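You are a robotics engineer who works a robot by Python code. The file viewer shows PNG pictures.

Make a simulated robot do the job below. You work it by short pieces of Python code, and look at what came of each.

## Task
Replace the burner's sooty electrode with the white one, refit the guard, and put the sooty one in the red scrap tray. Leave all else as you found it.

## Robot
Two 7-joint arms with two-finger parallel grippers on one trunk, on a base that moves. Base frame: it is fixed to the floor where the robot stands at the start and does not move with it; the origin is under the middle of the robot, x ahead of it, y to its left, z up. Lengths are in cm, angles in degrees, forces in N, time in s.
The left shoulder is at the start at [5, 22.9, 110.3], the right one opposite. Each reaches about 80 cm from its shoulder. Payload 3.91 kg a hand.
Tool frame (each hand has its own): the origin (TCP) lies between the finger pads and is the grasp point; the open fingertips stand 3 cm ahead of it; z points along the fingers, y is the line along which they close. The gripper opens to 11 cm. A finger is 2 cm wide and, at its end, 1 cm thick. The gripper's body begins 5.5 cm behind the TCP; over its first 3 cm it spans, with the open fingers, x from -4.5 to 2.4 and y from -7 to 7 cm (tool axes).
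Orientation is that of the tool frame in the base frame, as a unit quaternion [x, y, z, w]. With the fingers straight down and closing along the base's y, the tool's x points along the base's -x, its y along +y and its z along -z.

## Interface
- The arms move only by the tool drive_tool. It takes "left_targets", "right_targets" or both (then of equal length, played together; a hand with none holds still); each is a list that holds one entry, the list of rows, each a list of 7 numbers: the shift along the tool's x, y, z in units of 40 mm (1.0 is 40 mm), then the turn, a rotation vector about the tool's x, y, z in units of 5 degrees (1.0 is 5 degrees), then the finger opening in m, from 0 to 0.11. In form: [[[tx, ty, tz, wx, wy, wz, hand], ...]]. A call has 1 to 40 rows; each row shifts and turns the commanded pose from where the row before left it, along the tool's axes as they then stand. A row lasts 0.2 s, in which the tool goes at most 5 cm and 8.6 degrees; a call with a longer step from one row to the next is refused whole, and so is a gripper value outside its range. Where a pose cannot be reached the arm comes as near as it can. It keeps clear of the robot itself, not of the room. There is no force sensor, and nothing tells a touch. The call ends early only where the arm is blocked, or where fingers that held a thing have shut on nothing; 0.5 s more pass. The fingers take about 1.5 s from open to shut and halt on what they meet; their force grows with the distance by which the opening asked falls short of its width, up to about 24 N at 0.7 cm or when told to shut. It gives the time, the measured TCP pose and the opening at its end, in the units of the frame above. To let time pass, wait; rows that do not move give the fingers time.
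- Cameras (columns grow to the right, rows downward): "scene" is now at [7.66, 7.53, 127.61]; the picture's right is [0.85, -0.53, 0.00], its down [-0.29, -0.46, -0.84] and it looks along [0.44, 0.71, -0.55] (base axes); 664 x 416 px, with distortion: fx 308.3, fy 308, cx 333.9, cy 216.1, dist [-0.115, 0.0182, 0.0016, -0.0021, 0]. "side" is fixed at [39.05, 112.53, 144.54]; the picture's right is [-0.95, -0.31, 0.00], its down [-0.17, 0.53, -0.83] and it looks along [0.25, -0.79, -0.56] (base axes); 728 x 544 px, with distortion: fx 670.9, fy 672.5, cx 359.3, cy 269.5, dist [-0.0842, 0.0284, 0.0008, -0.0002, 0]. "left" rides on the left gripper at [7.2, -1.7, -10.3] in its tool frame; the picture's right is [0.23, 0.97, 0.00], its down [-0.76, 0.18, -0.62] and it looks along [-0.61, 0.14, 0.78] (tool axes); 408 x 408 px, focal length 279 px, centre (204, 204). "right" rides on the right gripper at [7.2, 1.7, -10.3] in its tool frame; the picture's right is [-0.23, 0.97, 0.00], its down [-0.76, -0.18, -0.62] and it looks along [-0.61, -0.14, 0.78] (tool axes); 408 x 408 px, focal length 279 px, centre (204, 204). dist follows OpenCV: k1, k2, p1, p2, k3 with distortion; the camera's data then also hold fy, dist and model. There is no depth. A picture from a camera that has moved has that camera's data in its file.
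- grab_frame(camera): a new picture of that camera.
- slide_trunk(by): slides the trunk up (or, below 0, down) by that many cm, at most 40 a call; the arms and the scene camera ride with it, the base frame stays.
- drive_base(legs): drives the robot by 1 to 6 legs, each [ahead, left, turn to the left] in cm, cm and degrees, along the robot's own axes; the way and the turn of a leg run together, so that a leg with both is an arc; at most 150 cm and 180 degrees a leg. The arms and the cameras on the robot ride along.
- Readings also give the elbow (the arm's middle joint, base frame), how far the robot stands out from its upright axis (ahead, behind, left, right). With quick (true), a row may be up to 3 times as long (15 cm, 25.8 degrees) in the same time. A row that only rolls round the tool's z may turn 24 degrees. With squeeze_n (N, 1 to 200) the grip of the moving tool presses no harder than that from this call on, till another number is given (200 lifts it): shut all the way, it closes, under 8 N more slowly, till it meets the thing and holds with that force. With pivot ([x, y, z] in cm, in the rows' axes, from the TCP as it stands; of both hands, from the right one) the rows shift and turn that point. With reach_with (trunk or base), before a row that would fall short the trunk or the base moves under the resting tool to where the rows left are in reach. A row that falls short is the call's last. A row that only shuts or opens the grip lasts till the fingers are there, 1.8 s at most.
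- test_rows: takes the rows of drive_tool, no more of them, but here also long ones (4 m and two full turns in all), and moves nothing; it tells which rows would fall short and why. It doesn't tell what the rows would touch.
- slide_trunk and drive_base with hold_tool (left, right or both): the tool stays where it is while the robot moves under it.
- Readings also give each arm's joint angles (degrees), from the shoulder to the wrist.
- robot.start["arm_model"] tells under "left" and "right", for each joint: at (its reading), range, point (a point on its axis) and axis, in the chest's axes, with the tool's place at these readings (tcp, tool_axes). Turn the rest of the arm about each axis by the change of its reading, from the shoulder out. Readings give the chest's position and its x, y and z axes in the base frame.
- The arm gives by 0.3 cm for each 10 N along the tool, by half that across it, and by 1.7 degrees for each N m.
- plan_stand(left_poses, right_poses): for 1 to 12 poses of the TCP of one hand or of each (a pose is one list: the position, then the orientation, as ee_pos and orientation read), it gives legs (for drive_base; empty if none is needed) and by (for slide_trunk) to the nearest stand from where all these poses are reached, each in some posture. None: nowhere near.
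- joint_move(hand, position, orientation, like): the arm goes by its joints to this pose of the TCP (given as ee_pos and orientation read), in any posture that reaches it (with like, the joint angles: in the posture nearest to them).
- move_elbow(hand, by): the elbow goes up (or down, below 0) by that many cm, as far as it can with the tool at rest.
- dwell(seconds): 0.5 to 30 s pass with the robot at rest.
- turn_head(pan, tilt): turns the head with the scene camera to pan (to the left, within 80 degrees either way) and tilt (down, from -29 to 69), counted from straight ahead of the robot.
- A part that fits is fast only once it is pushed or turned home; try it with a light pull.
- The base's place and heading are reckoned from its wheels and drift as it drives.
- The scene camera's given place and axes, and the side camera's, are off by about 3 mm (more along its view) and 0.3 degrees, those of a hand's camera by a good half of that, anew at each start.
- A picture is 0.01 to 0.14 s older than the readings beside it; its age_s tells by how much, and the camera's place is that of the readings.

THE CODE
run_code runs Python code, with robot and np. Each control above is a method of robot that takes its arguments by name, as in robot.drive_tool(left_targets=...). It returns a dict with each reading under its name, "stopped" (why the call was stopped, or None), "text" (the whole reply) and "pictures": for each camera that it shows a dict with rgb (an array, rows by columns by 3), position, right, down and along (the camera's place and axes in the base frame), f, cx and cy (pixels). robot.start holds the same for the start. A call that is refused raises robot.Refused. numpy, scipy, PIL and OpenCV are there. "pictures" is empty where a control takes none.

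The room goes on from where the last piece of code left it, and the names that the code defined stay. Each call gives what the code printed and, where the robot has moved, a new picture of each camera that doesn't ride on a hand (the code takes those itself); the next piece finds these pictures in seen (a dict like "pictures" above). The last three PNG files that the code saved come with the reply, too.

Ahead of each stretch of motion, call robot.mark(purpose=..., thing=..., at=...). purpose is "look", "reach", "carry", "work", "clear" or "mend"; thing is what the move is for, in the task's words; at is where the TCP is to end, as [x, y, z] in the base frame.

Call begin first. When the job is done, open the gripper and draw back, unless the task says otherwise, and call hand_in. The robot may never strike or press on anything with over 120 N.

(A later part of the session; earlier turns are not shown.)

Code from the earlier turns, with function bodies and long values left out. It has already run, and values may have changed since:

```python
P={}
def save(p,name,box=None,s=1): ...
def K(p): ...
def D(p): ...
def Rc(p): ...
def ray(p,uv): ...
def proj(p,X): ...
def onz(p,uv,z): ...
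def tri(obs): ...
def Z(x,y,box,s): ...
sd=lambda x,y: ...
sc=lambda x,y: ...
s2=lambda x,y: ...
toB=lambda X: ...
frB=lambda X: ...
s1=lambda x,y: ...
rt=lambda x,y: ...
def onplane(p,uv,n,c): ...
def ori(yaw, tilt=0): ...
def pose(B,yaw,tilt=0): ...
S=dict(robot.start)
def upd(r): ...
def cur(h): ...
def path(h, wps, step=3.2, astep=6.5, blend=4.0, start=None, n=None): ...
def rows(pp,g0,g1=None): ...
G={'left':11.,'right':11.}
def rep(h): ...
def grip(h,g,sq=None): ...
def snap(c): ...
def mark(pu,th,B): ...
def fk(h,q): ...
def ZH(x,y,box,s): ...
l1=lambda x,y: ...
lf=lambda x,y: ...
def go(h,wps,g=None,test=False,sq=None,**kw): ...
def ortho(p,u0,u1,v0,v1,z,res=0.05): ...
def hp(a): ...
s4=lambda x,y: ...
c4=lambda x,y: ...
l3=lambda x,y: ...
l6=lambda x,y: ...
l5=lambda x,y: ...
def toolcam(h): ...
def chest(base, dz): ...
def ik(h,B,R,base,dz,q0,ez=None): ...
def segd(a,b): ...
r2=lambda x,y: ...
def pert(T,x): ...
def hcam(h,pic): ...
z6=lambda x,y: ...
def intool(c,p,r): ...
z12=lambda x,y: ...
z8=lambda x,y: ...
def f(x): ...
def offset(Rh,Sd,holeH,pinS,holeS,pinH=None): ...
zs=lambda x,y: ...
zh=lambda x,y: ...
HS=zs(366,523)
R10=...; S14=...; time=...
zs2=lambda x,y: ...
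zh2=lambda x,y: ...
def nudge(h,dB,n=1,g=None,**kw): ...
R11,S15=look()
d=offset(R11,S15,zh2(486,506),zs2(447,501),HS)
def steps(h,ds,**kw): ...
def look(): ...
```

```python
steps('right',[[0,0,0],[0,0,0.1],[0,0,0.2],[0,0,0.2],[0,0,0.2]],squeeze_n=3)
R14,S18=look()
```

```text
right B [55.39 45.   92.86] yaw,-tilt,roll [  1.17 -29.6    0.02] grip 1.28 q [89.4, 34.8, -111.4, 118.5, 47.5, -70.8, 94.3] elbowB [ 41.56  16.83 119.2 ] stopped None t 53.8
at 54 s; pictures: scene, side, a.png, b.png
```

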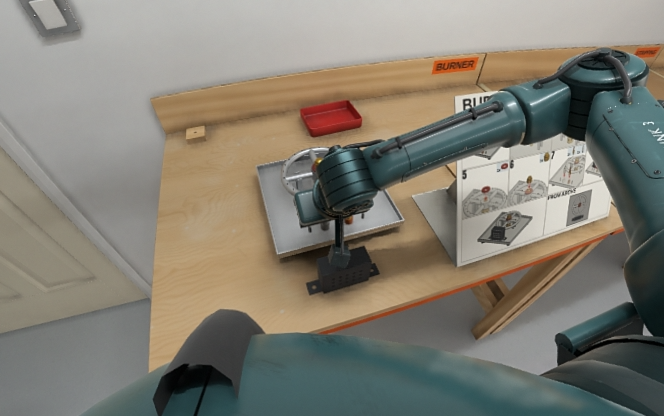

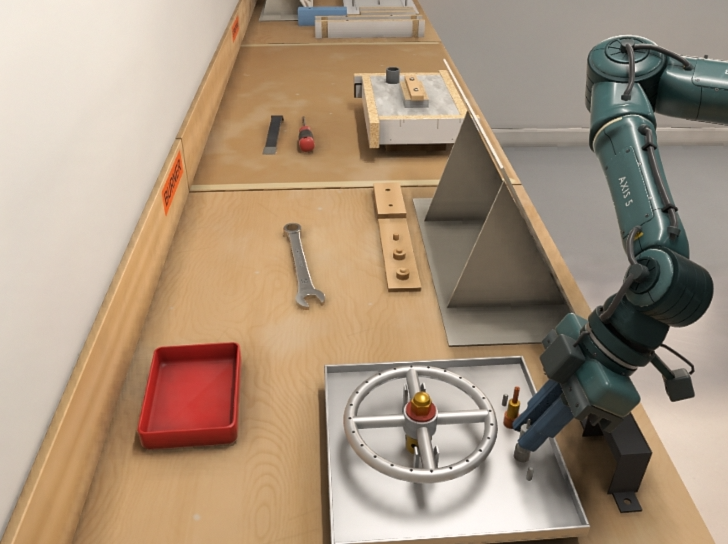

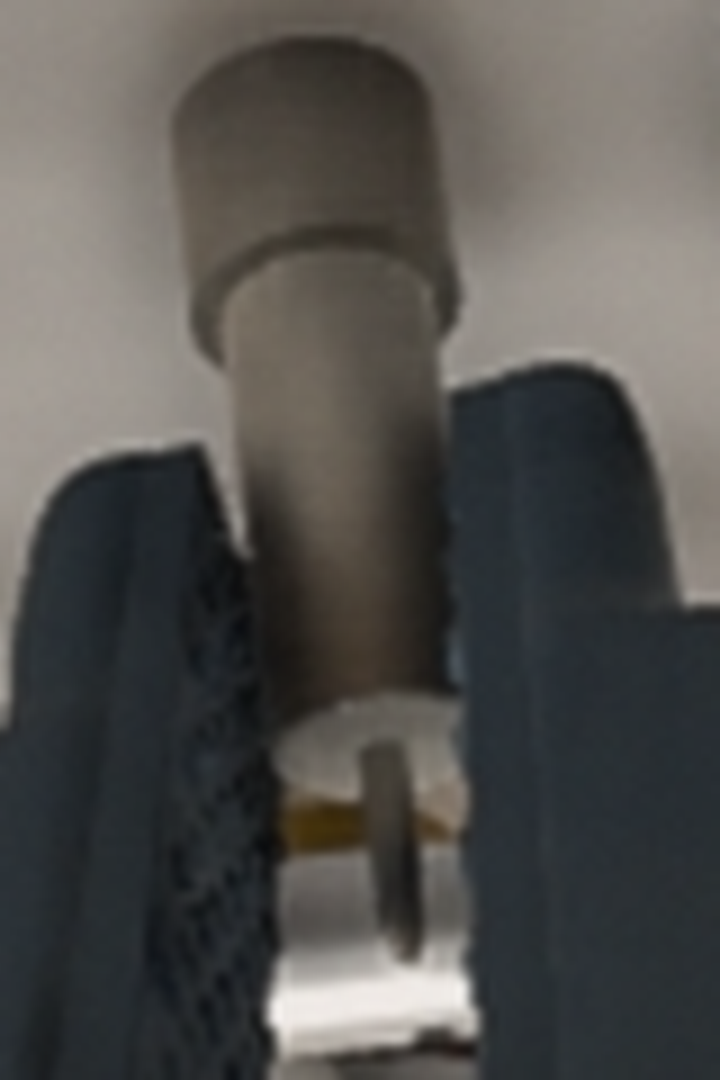

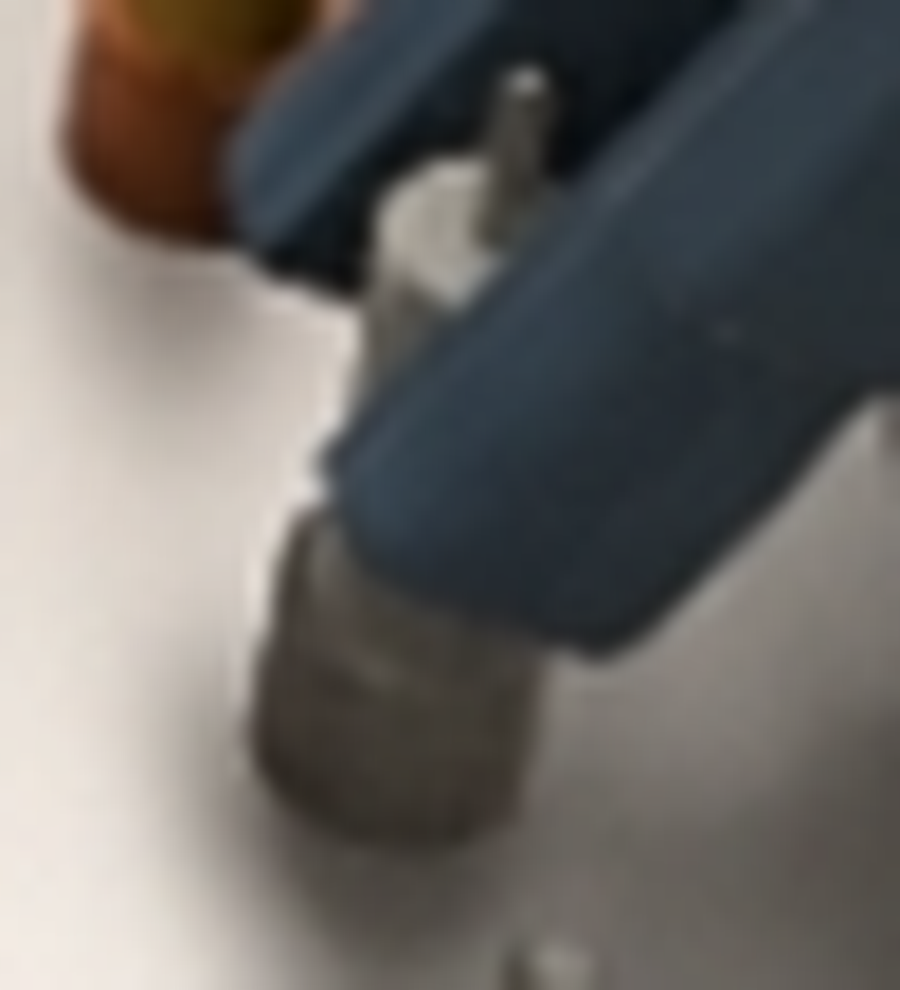

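```python
steps('right',[[0,0,0.12]]*3)
R15,S19=look()
```

```text
right B [55.32 44.87 93.47] yaw,-tilt,roll [  1.13 -29.78   0.24] grip 1.27 q [89.9, 35.1, -111.0, 118.9, 48.0, -70.9, 94.0] elbowB [ 41.28  16.95 119.62] stopped None t 54.7
at 55 s; pictures: scene, side, a.png, b.png
```

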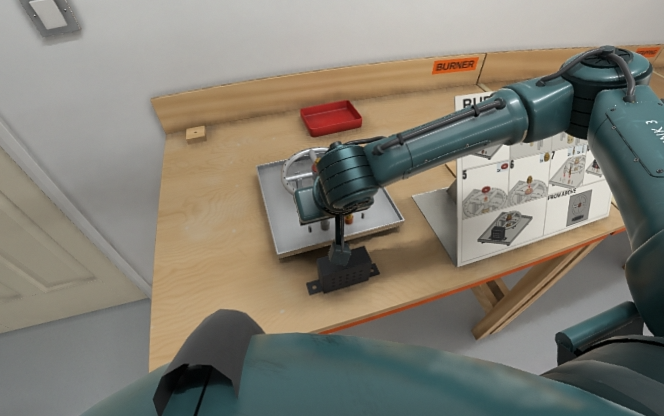

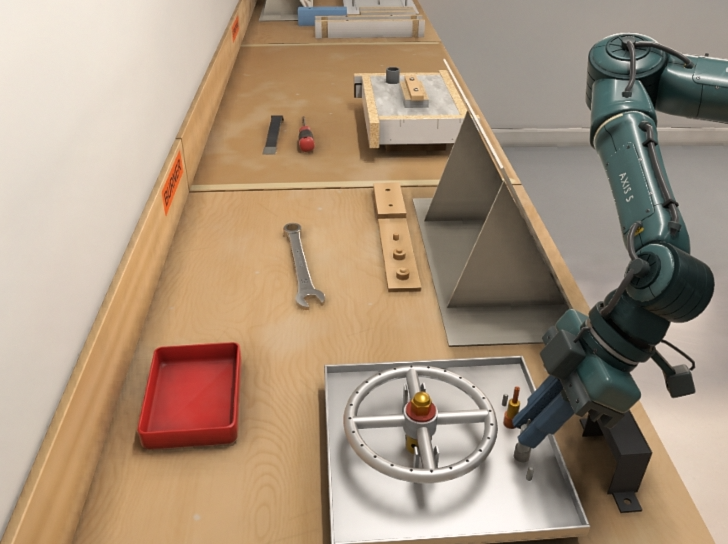

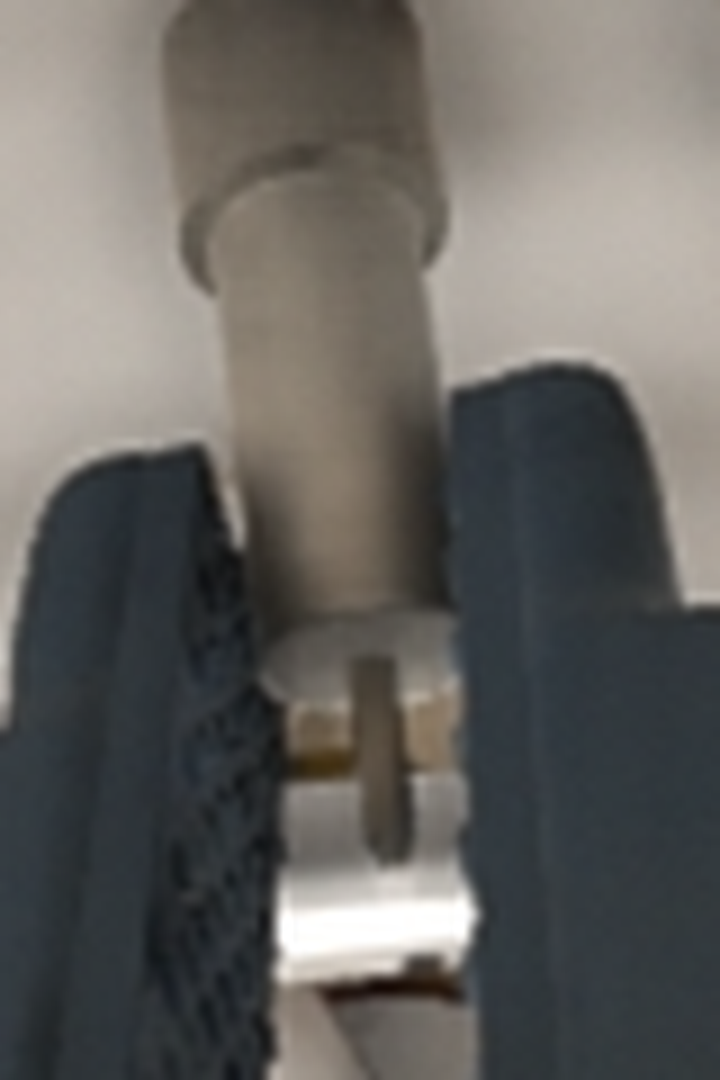

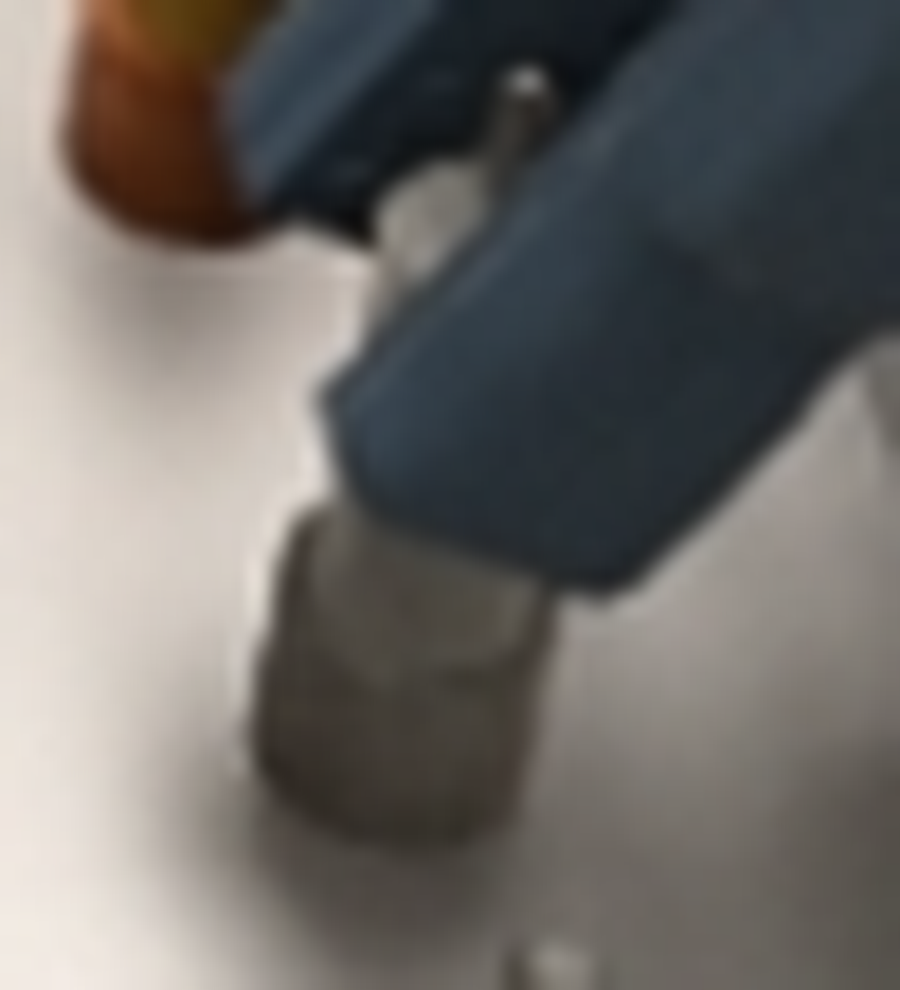

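```python
mark('clear','white electrode',[53.5,44.9,98.5])
grip('right',3.4,sq=200)
mark('reach','guard',[46.0,44.65,91.0])
pp=path('right',[([53.8,44.9,99.8],ori(1.3,27)),([46,44.65,100],ori(1.3,0)),([46,44.65,97.3],ori(1.3,0))],step=2.6,astep=6)
rw=rows(pp,3.4)
k=next(i for i in range(len(rw)) if pp[i+1][0][2]>97)
for i in range(k,len(rw)): rw[i][6]=min(10.4,3.4+1.6*(i-k+1))/100
print(len(rw),k,robot.test_rows(right_targets=[rw])['text'])
upd(robot.drive_tool(right_targets=[rw]));G['right']=10.4;rep('right')
time.sleep(0.3)
R16=hcam('right',snap('right'));S20=snap('side')
save(R16,'a.png',(30,20,380,290),3.4);save(S20,'b.png',(480,360,690,530),6)
```

```text
right B [55.25 44.88 93.44] yaw,-tilt,roll [  1.13 -29.78   0.24] grip 3.38 q [90.0, 35.1, -110.9, 119.0, 48.1, -71.1, 94.0] elbowB [ 41.28  16.95 119.62] stopped None t 55.5
11 2 every row is in reach
right B [46.07 44.8  97.24] yaw,-tilt,roll [ 1.5  -0.32 -0.18] grip 10.39 q [95.6, 37.0, -104.3, 121.9, 87.7, -78.6, 82.5] elbowB [ 40.69  15.57 122.37] stopped None t 58.2
at 58 s; pictures: scene, side, a.png, b.png
```

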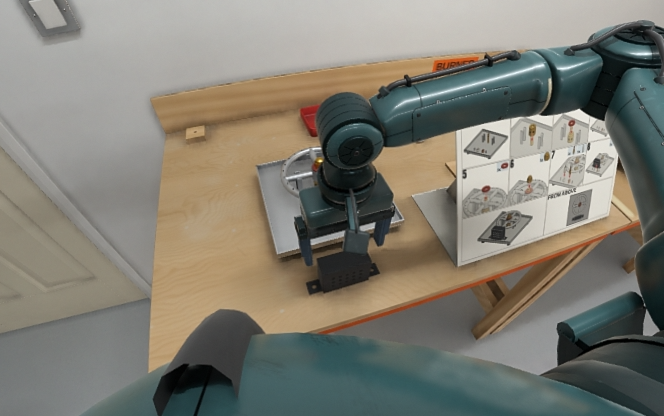

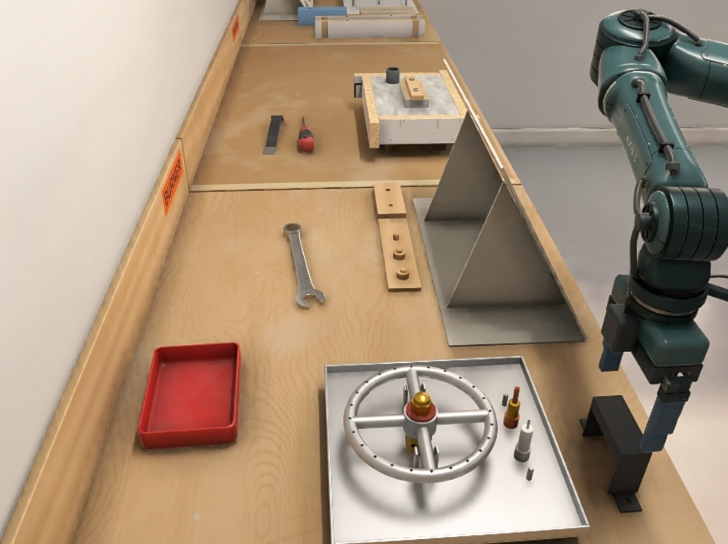

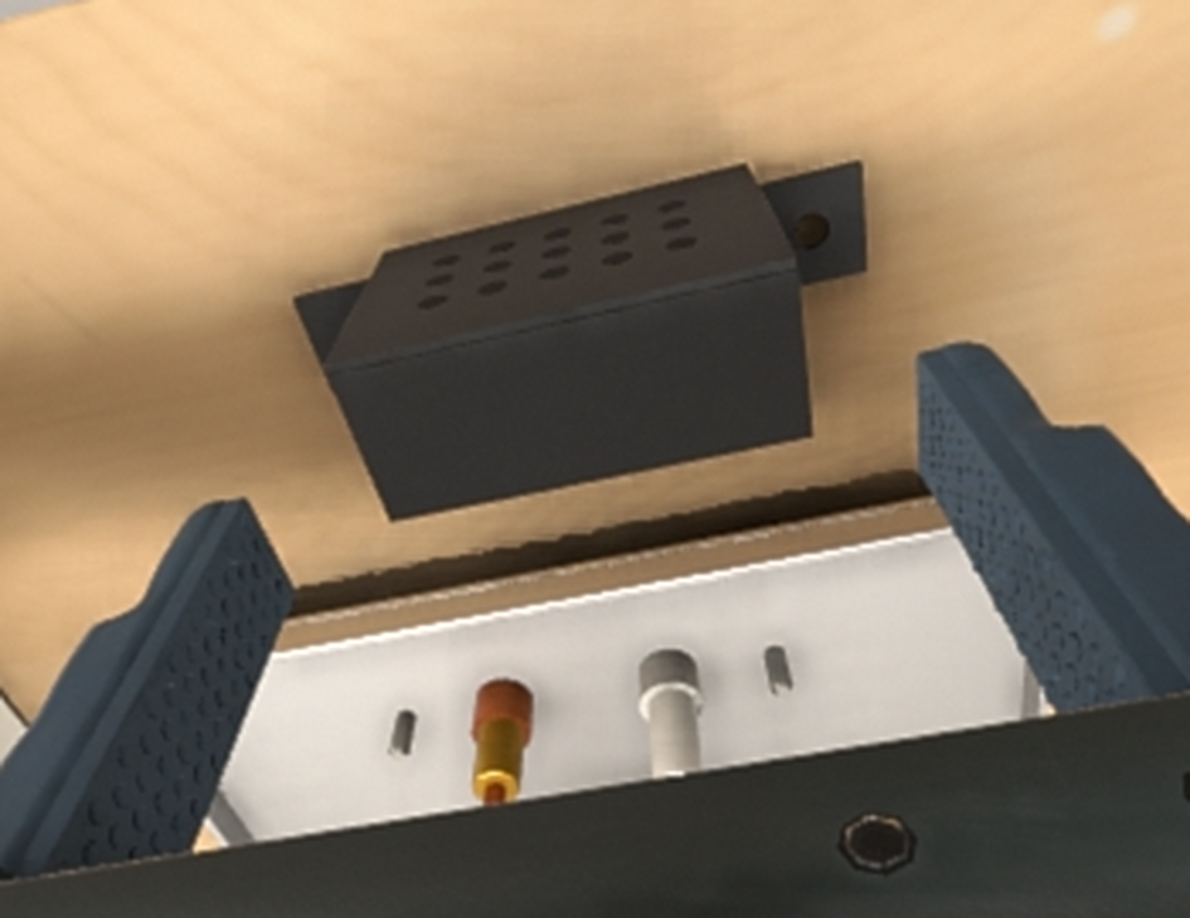

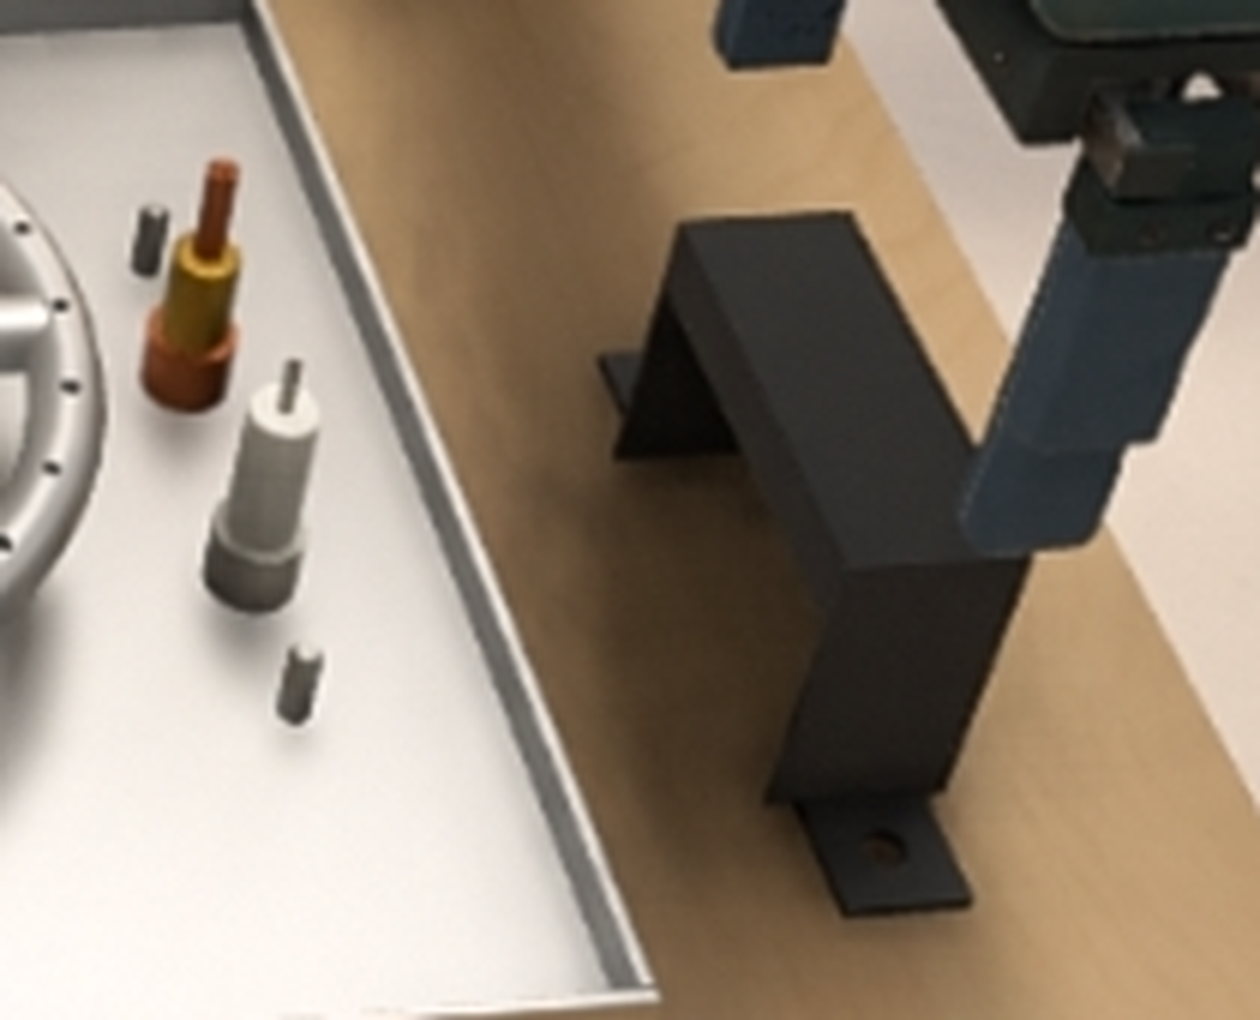

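```python
zg=lambda x,y:ZH(x,y,(30,20),3.4)
top=np.array([toB(onz(R16,zg(*uv),91.25)) for uv in [(324,364),(797,259),(812,436),(391,521)]]);print(top,top.mean(0))
ang=lambda a,b:np.degrees(np.arctan2(-(b-a)[0],(b-a)[1]))
print(ang(top[0],top[1]),ang(top[3],top[2]))
fl=np.array([toB(onz(R16,zg(*uv),85.05)) for uv in [(293,297),(863,159),(867,269),(811,230)]]);print(fl,ang(fl[0],fl[1]))
pn=np.array([toB(onz(R16,zg(*uv),87.25)) for uv in [(405,718),(775,653)]]);print(pn,pn.mean(0),ang(*pn))
rim=np.array([toB(onz(R16,zg(*uv),88.45)) for uv in [(272,654),(946,529)]]);print(rim,ang(*rim))
```

```text
[[44.48 40.43 91.25]
 [44.33 48.84 91.25]
 [47.67 48.89 91.25]
 [47.87 40.5  91.25]] [46.09 44.67 91.25]
0.9752111747866609 1.3517809292198302
[[45.02 37.99 85.05]
 [44.69 51.27 85.05]
 [47.09 51.3  85.05]
 [45.95 50.08 85.05]] 1.4054583111223666
[[56.81 37.13 87.25]
 [56.48 48.07 87.25]] [56.64 42.6  87.25] 1.7285793429796346
[[52.78 35.02 88.45]
 [52.35 52.27 88.45]] 1.4234842431222299
at 58 s; pictures: none, as the robot has not moved
```

```python
go('right',[([46.15,44.66,91.5],ori(1.35))],step=2.2)
grip('right',0,sq=16)
time.sleep(0.2)
R17=hcam('right',snap('right'));S21=snap('side');save(R17,'a.png',(30,20,380,290),3.4)
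if 8.1<S['right_grip_width']<8.6:
    p,r=cur('right');B=toB(p);GB=B.copy()
    T=B+[56.6-46.05,42.6-44.66,0]
    mark('carry','guard',T+[0,0,2.35])
    go('right',[(B+[0,0,10.6],r),(T+[0,0,10.6],r),(T+[0,0,9.6],r)],step=2.2,blend=3.5)
    time.sleep(0.3)
    R18=hcam('right',snap('right'));S22=snap('side');C22=snap('scene')
    save(R18,'b.png',(30,20,380,290),3.4);save(S22,'c.png',(460,340,610,510),6)
```

```text
right B [46.17 44.5  91.36] yaw,-tilt,roll [1.39 0.11 0.02] grip 10.39 q [88.6, 35.9, -108.2, 118.7, 79.8, -74.1, 82.3] elbowB [ 41.43  16.52 118.93] stopped None t 59.6
right B [46.16 44.49 91.37] yaw,-tilt,roll [1.39 0.11 0.02] grip 8.37 q [88.6, 36.0, -108.2, 118.7, 79.8, -74.1, 82.3] elbowB [ 41.06  16.25 118.92] stopped None t 61.0
right B [ 56.66  42.38 101.13] yaw,-tilt,roll [ 1.39  0.25 -0.07] grip 8.37 q [98.1, 34.7, -100.7, 99.2, 95.8, -83.2, 61.5] elbowB [ 41.31  16.79 123.26] stopped None t 63.9
at 64 s; pictures: scene, side, a.png, b.png, c.png
```

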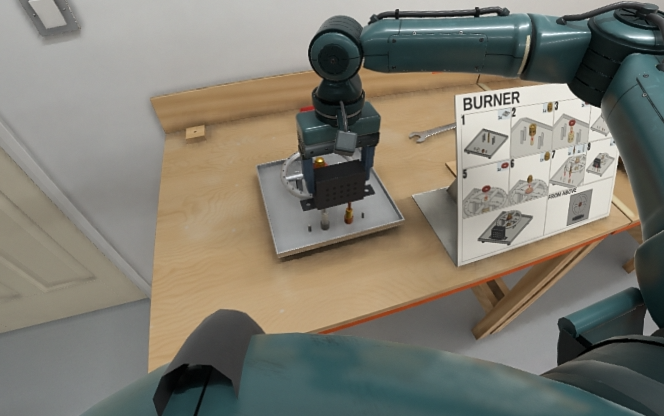

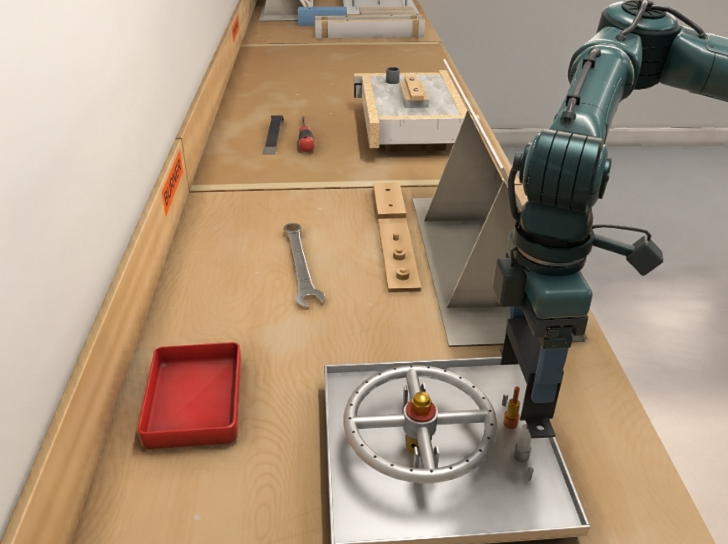

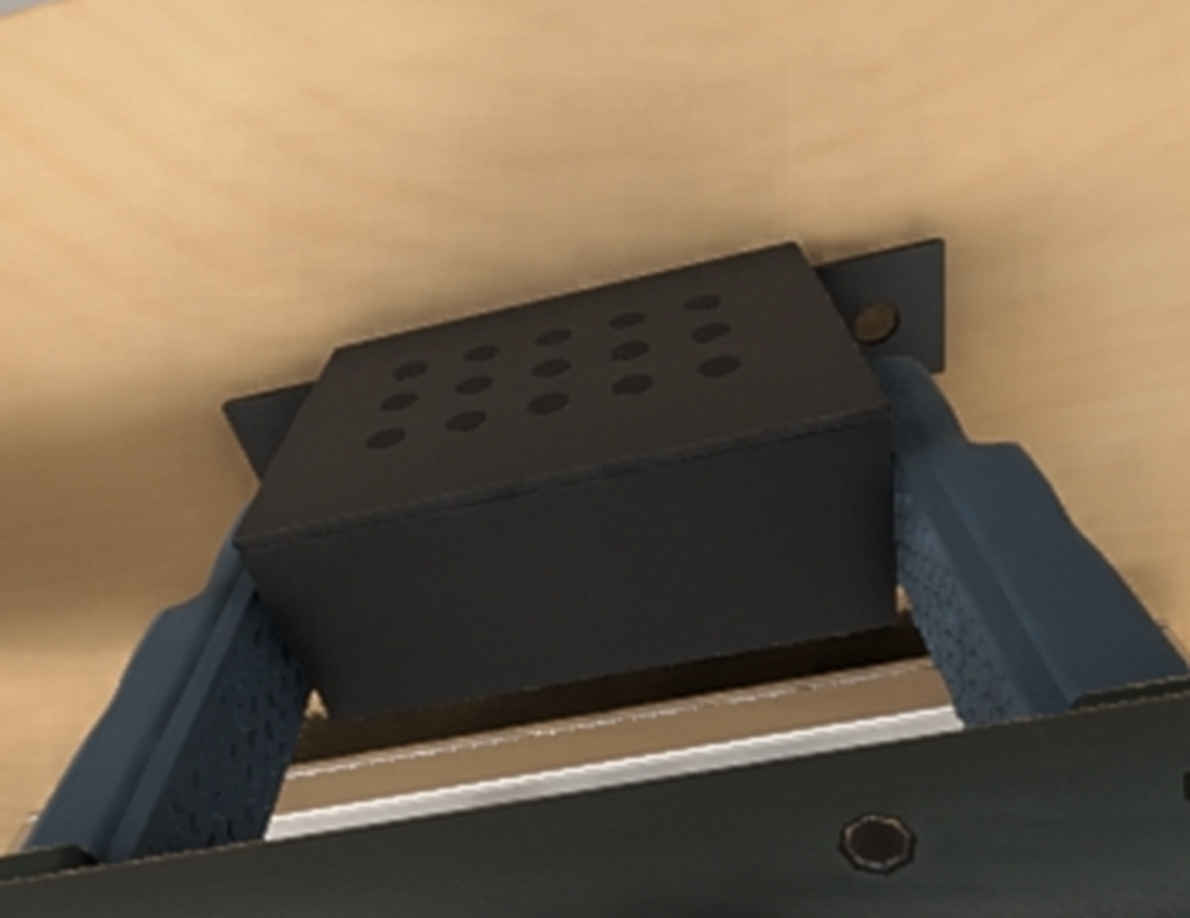

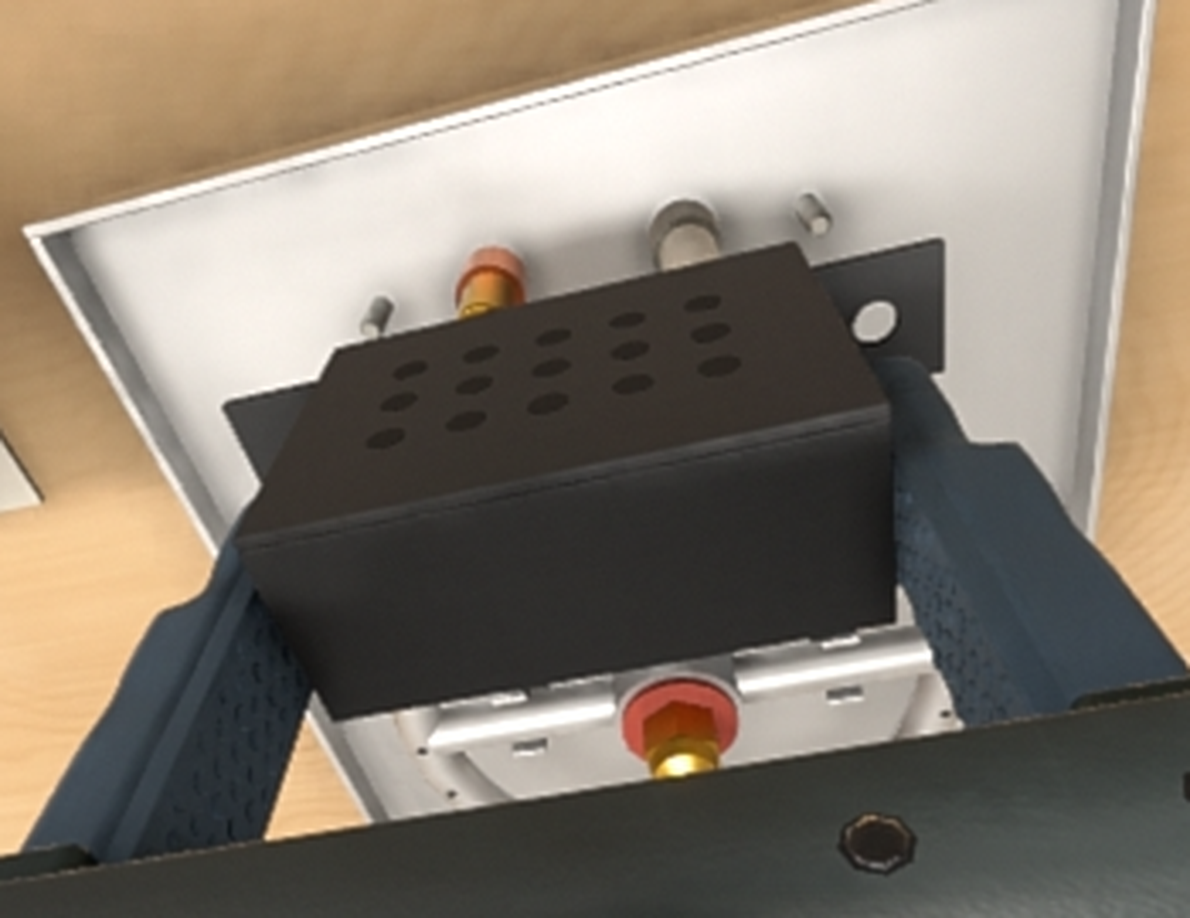

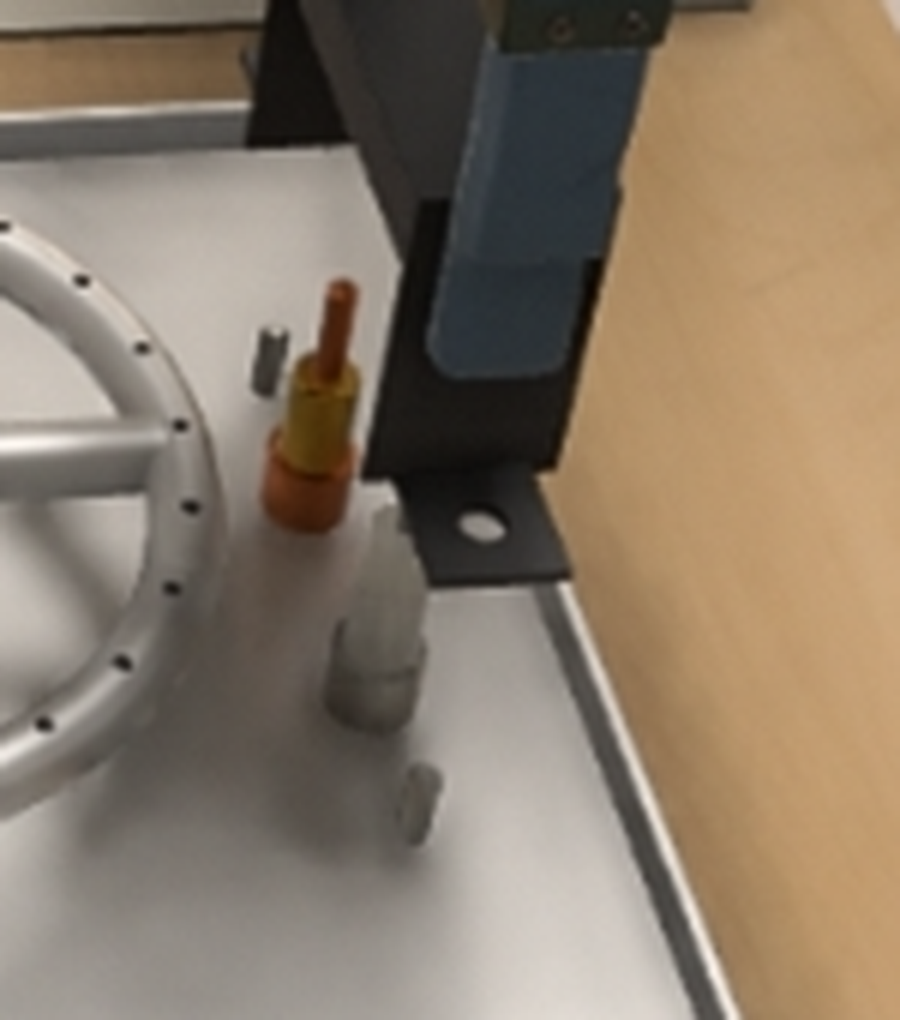

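```python
zf=85.05+101.13-91.37
fl=np.array([toB(onz(R18,zg(*uv),zf)) for uv in [(222,403),(944,238),(945,370),(876,322)]]);print(fl,ang(fl[0],fl[1]))
pn=np.array([toB(onz(R18,zg(*uv),z)) for uv,z in [((371,327),88.7),((819,224),88.7),((382,306),87.25),((808,204),87.25)]]);print(pn,ang(*pn[:2]),ang(*pn[2:]))
dd=pn[1]-fl[3];print(dd)
if np.hypot(*dd[:2])<0.5:
    p,r=cur('right')
    go('right',[(toB(p)+dd+[0,0,0.55],r)],step=1.6)
    time.sleep(0.3)
    R19=hcam('right',snap('right'));S23=snap('side');C23=snap('scene')
    save(R19,'a.png',(245,75,325,145),12);save(S23,'b.png',(480,380,570,500),8);save(C23,'c.png',(290,185,390,245),10)
```

```text
[[55.45 35.73 94.81]
 [55.15 48.92 94.81]
 [57.54 48.99 94.81]
 [56.38 47.77 94.81]] 1.3003308122123476
[[56.61 37.07 88.7 ]
 [56.42 47.91 88.7 ]
 [56.62 37.09 87.25]
 [56.36 47.92 87.25]] 1.0287542562540726 1.371895249065082
[ 0.04  0.13 -6.11]
right B [56.71 42.75 95.47] yaw,-tilt,roll [1.39 0.11 0.02] grip 8.37 q [92.0, 33.6, -103.0, 97.8, 90.2, -78.1, 62.0] elbowB [ 42.02  17.19 120.92] stopped None t 65.5
at 66 s; pictures: scene, side, a.png, b.png, c.png
```

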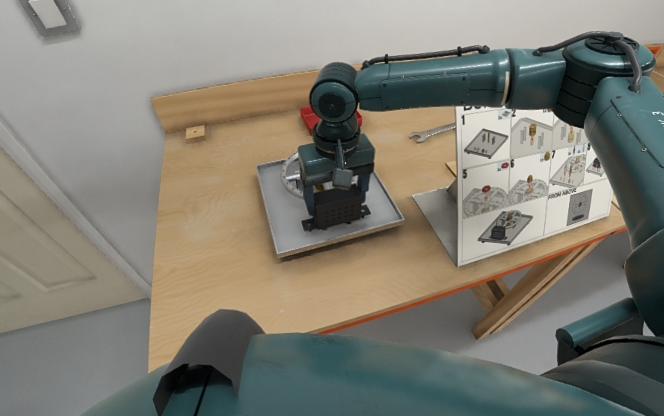

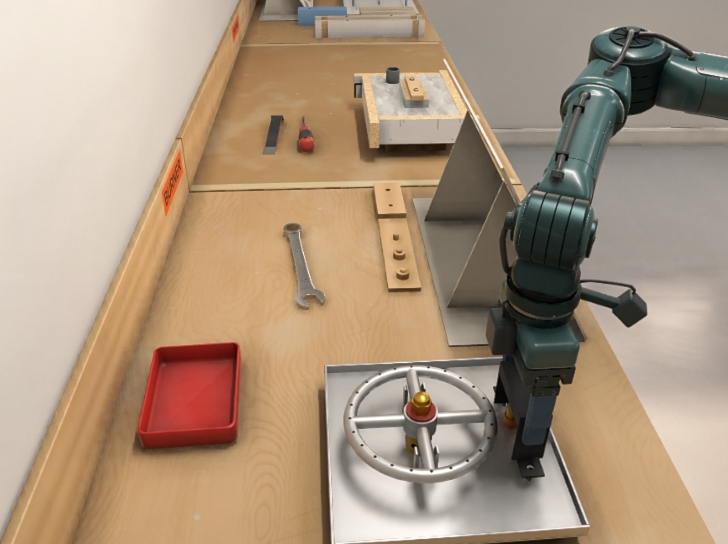

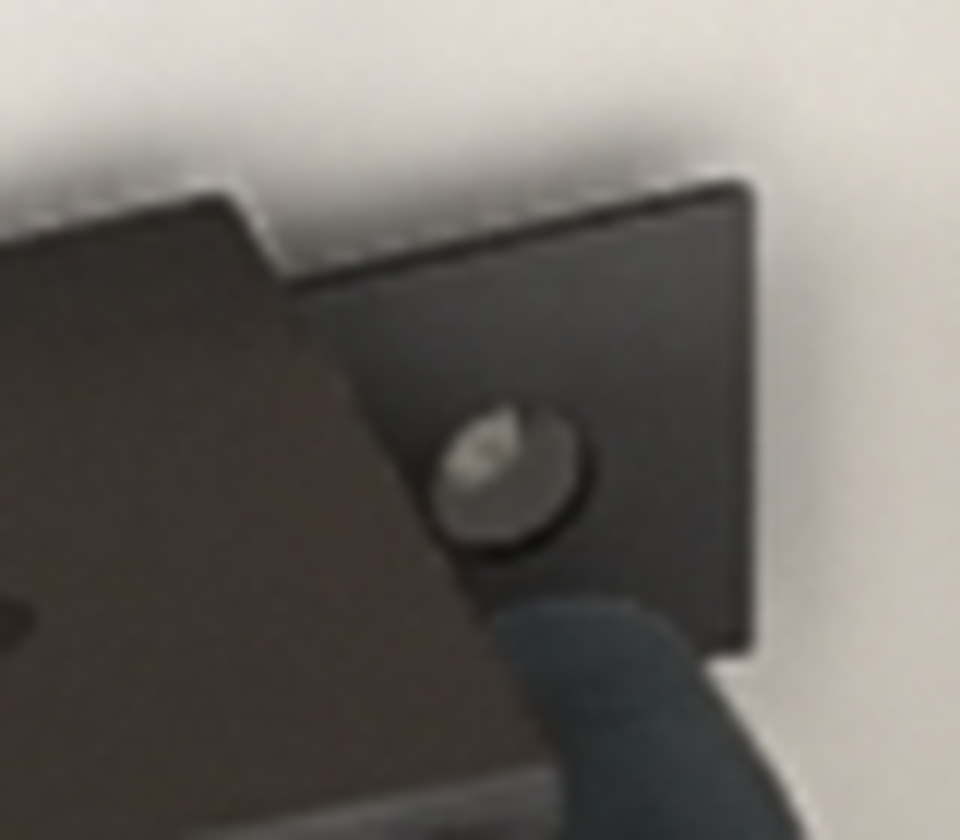

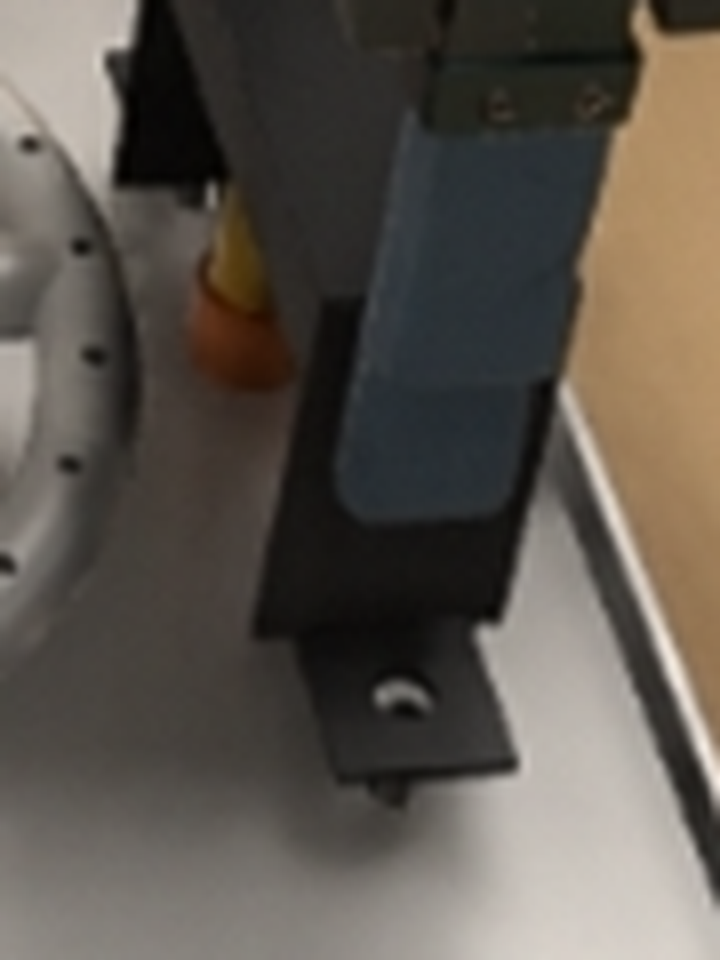

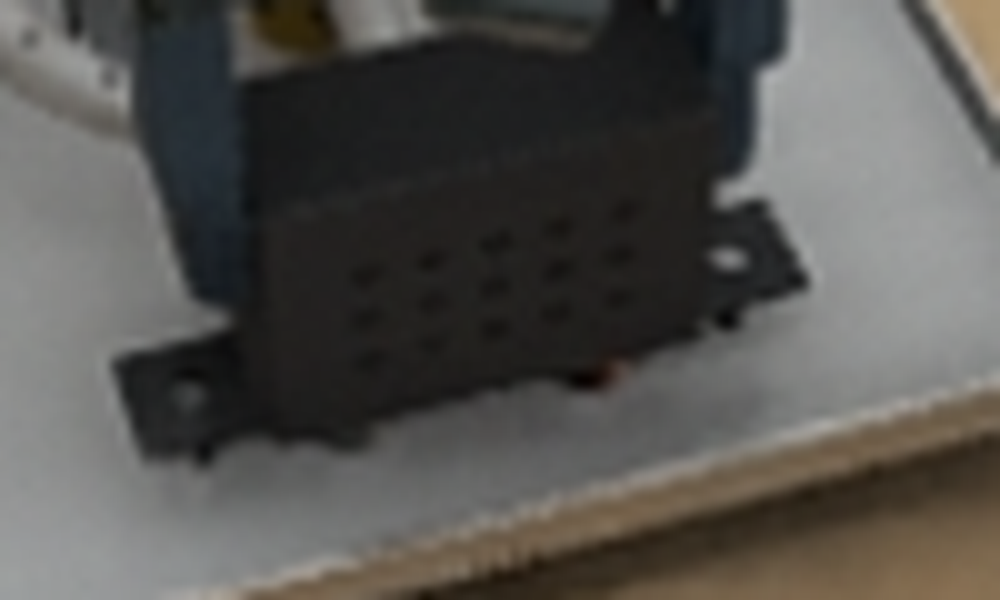

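```python
p,r=R19['tool'];za=lambda x,y:ZH(x,y,(245,75),12);zb=lambda x,y:Z(x,y,(480,380),8)
X=onz(R19,za(511,478),85.05+95.47-91.37)
o,d=ray(S23,zb(403,693));v=X-o;c2=dict(S23);c2['position']=o+(v-d*(v@d))
H,e=tri([(R19,za(480,446)),(c2,zb(407,712))]);dd=toB(H-X);print(dd,e,toB(H))
if np.hypot(*dd[:2])<0.3:
    steps('right',[[dd[0]*0.7,dd[1]*0.7,-0.1],[0,0,-0.25],[0,0,-0.3],[0,0,-0.35]])
    time.sleep(0.3)
    R20=hcam('right',snap('right'));S24=snap('side');C24=snap('scene')
    save(R20,'a.png',(245,75,325,145),12);save(S24,'b.png',(480,380,570,500),8);save(C24,'c.png',(290,185,390,245),10)
```

```text
[-0.08 -0.04 -0.38] [array([ 0.4, -0.7]), array([-0.4, -0.3])] [56.38 48.12 88.77]
right B [56.67 42.53 94.55] yaw,-tilt,roll [ 1.39  0.25 -0.07] grip 8.37 q [91.1, 33.7, -103.4, 97.8, 89.4, -77.4, 62.0] elbowB [ 41.82  17.53 120.21] stopped None t 66.6
at 67 s; pictures: scene, side, a.png, b.png, c.png
```

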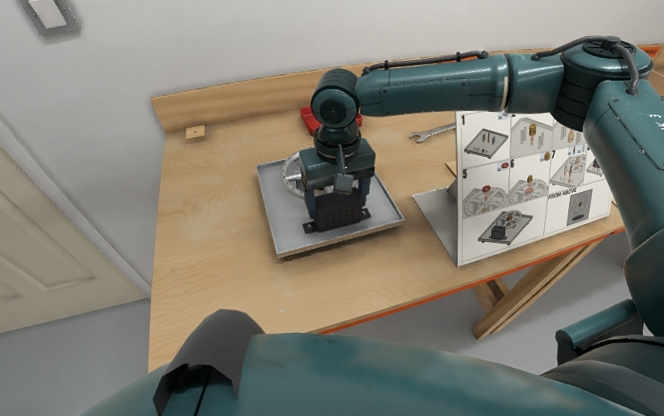

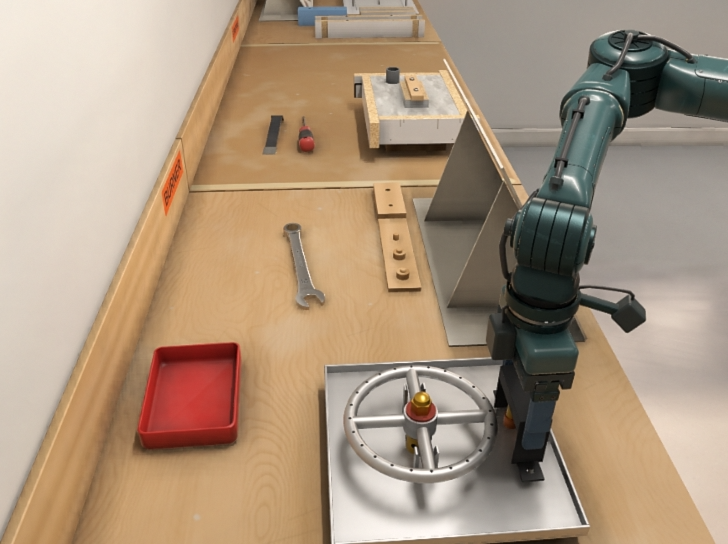

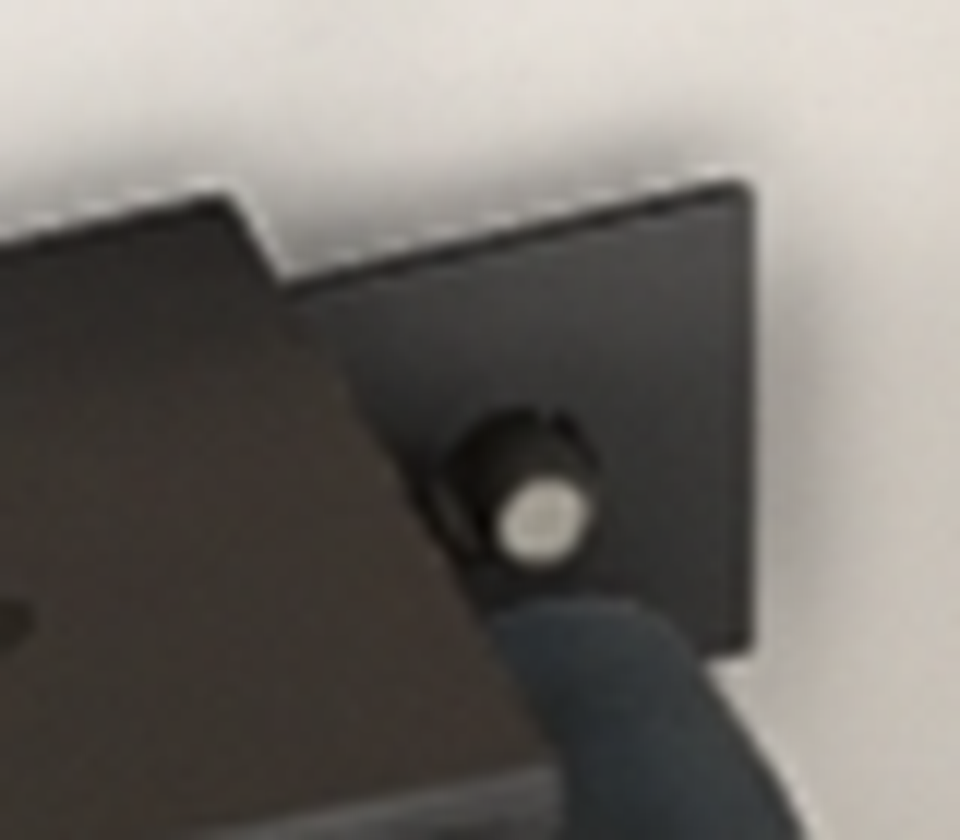

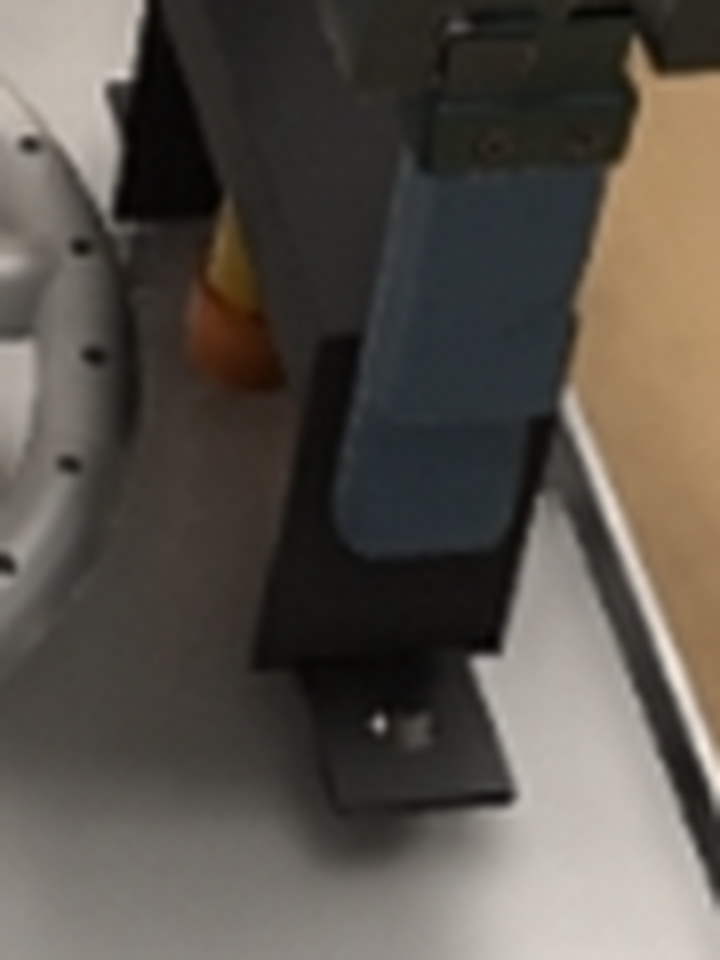

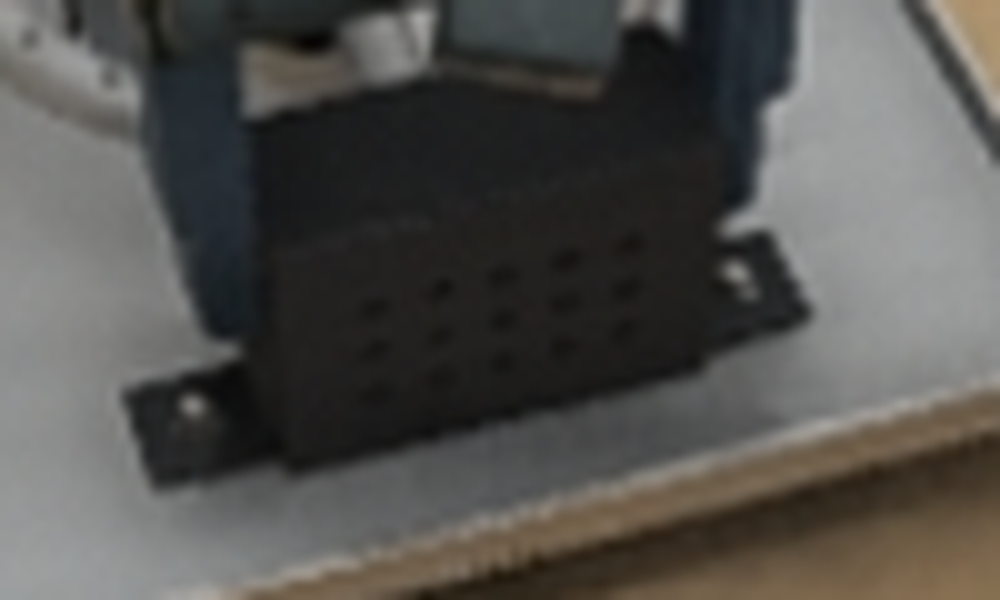

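```python
mark('work','guard',[56.63,42.55,93.7])
steps('right',[[-0.04,0,-0.3],[0,0,-0.3],[0,0,-0.25],[0,0,-0.2],[0,0,-0.2]])
def lookg():
    time.sleep(0.3)
    a=hcam('right',snap('right'));b=snap('side');c=snap('scene')
    save(a,'a.png',(245,75,325,145),12);save(np.hstack([b['rgb'][380:500,480:570],P['side']['rgb'][380:500,480:570]]),'b.png',None,8);save(c,'c.png',(290,185,390,245),10);return a,b,c
R21,S25,C25=lookg()
```

```text
right B [56.6  42.53 93.72] yaw,-tilt,roll [1.39 0.11 0.02] grip 8.37 q [90.7, 33.3, -104.7, 97.3, 88.9, -75.9, 62.1] elbowB [ 41.92  17.44 120.08] stopped None t 67.8
at 68 s; pictures: scene, side, a.png, b.png, c.png
```

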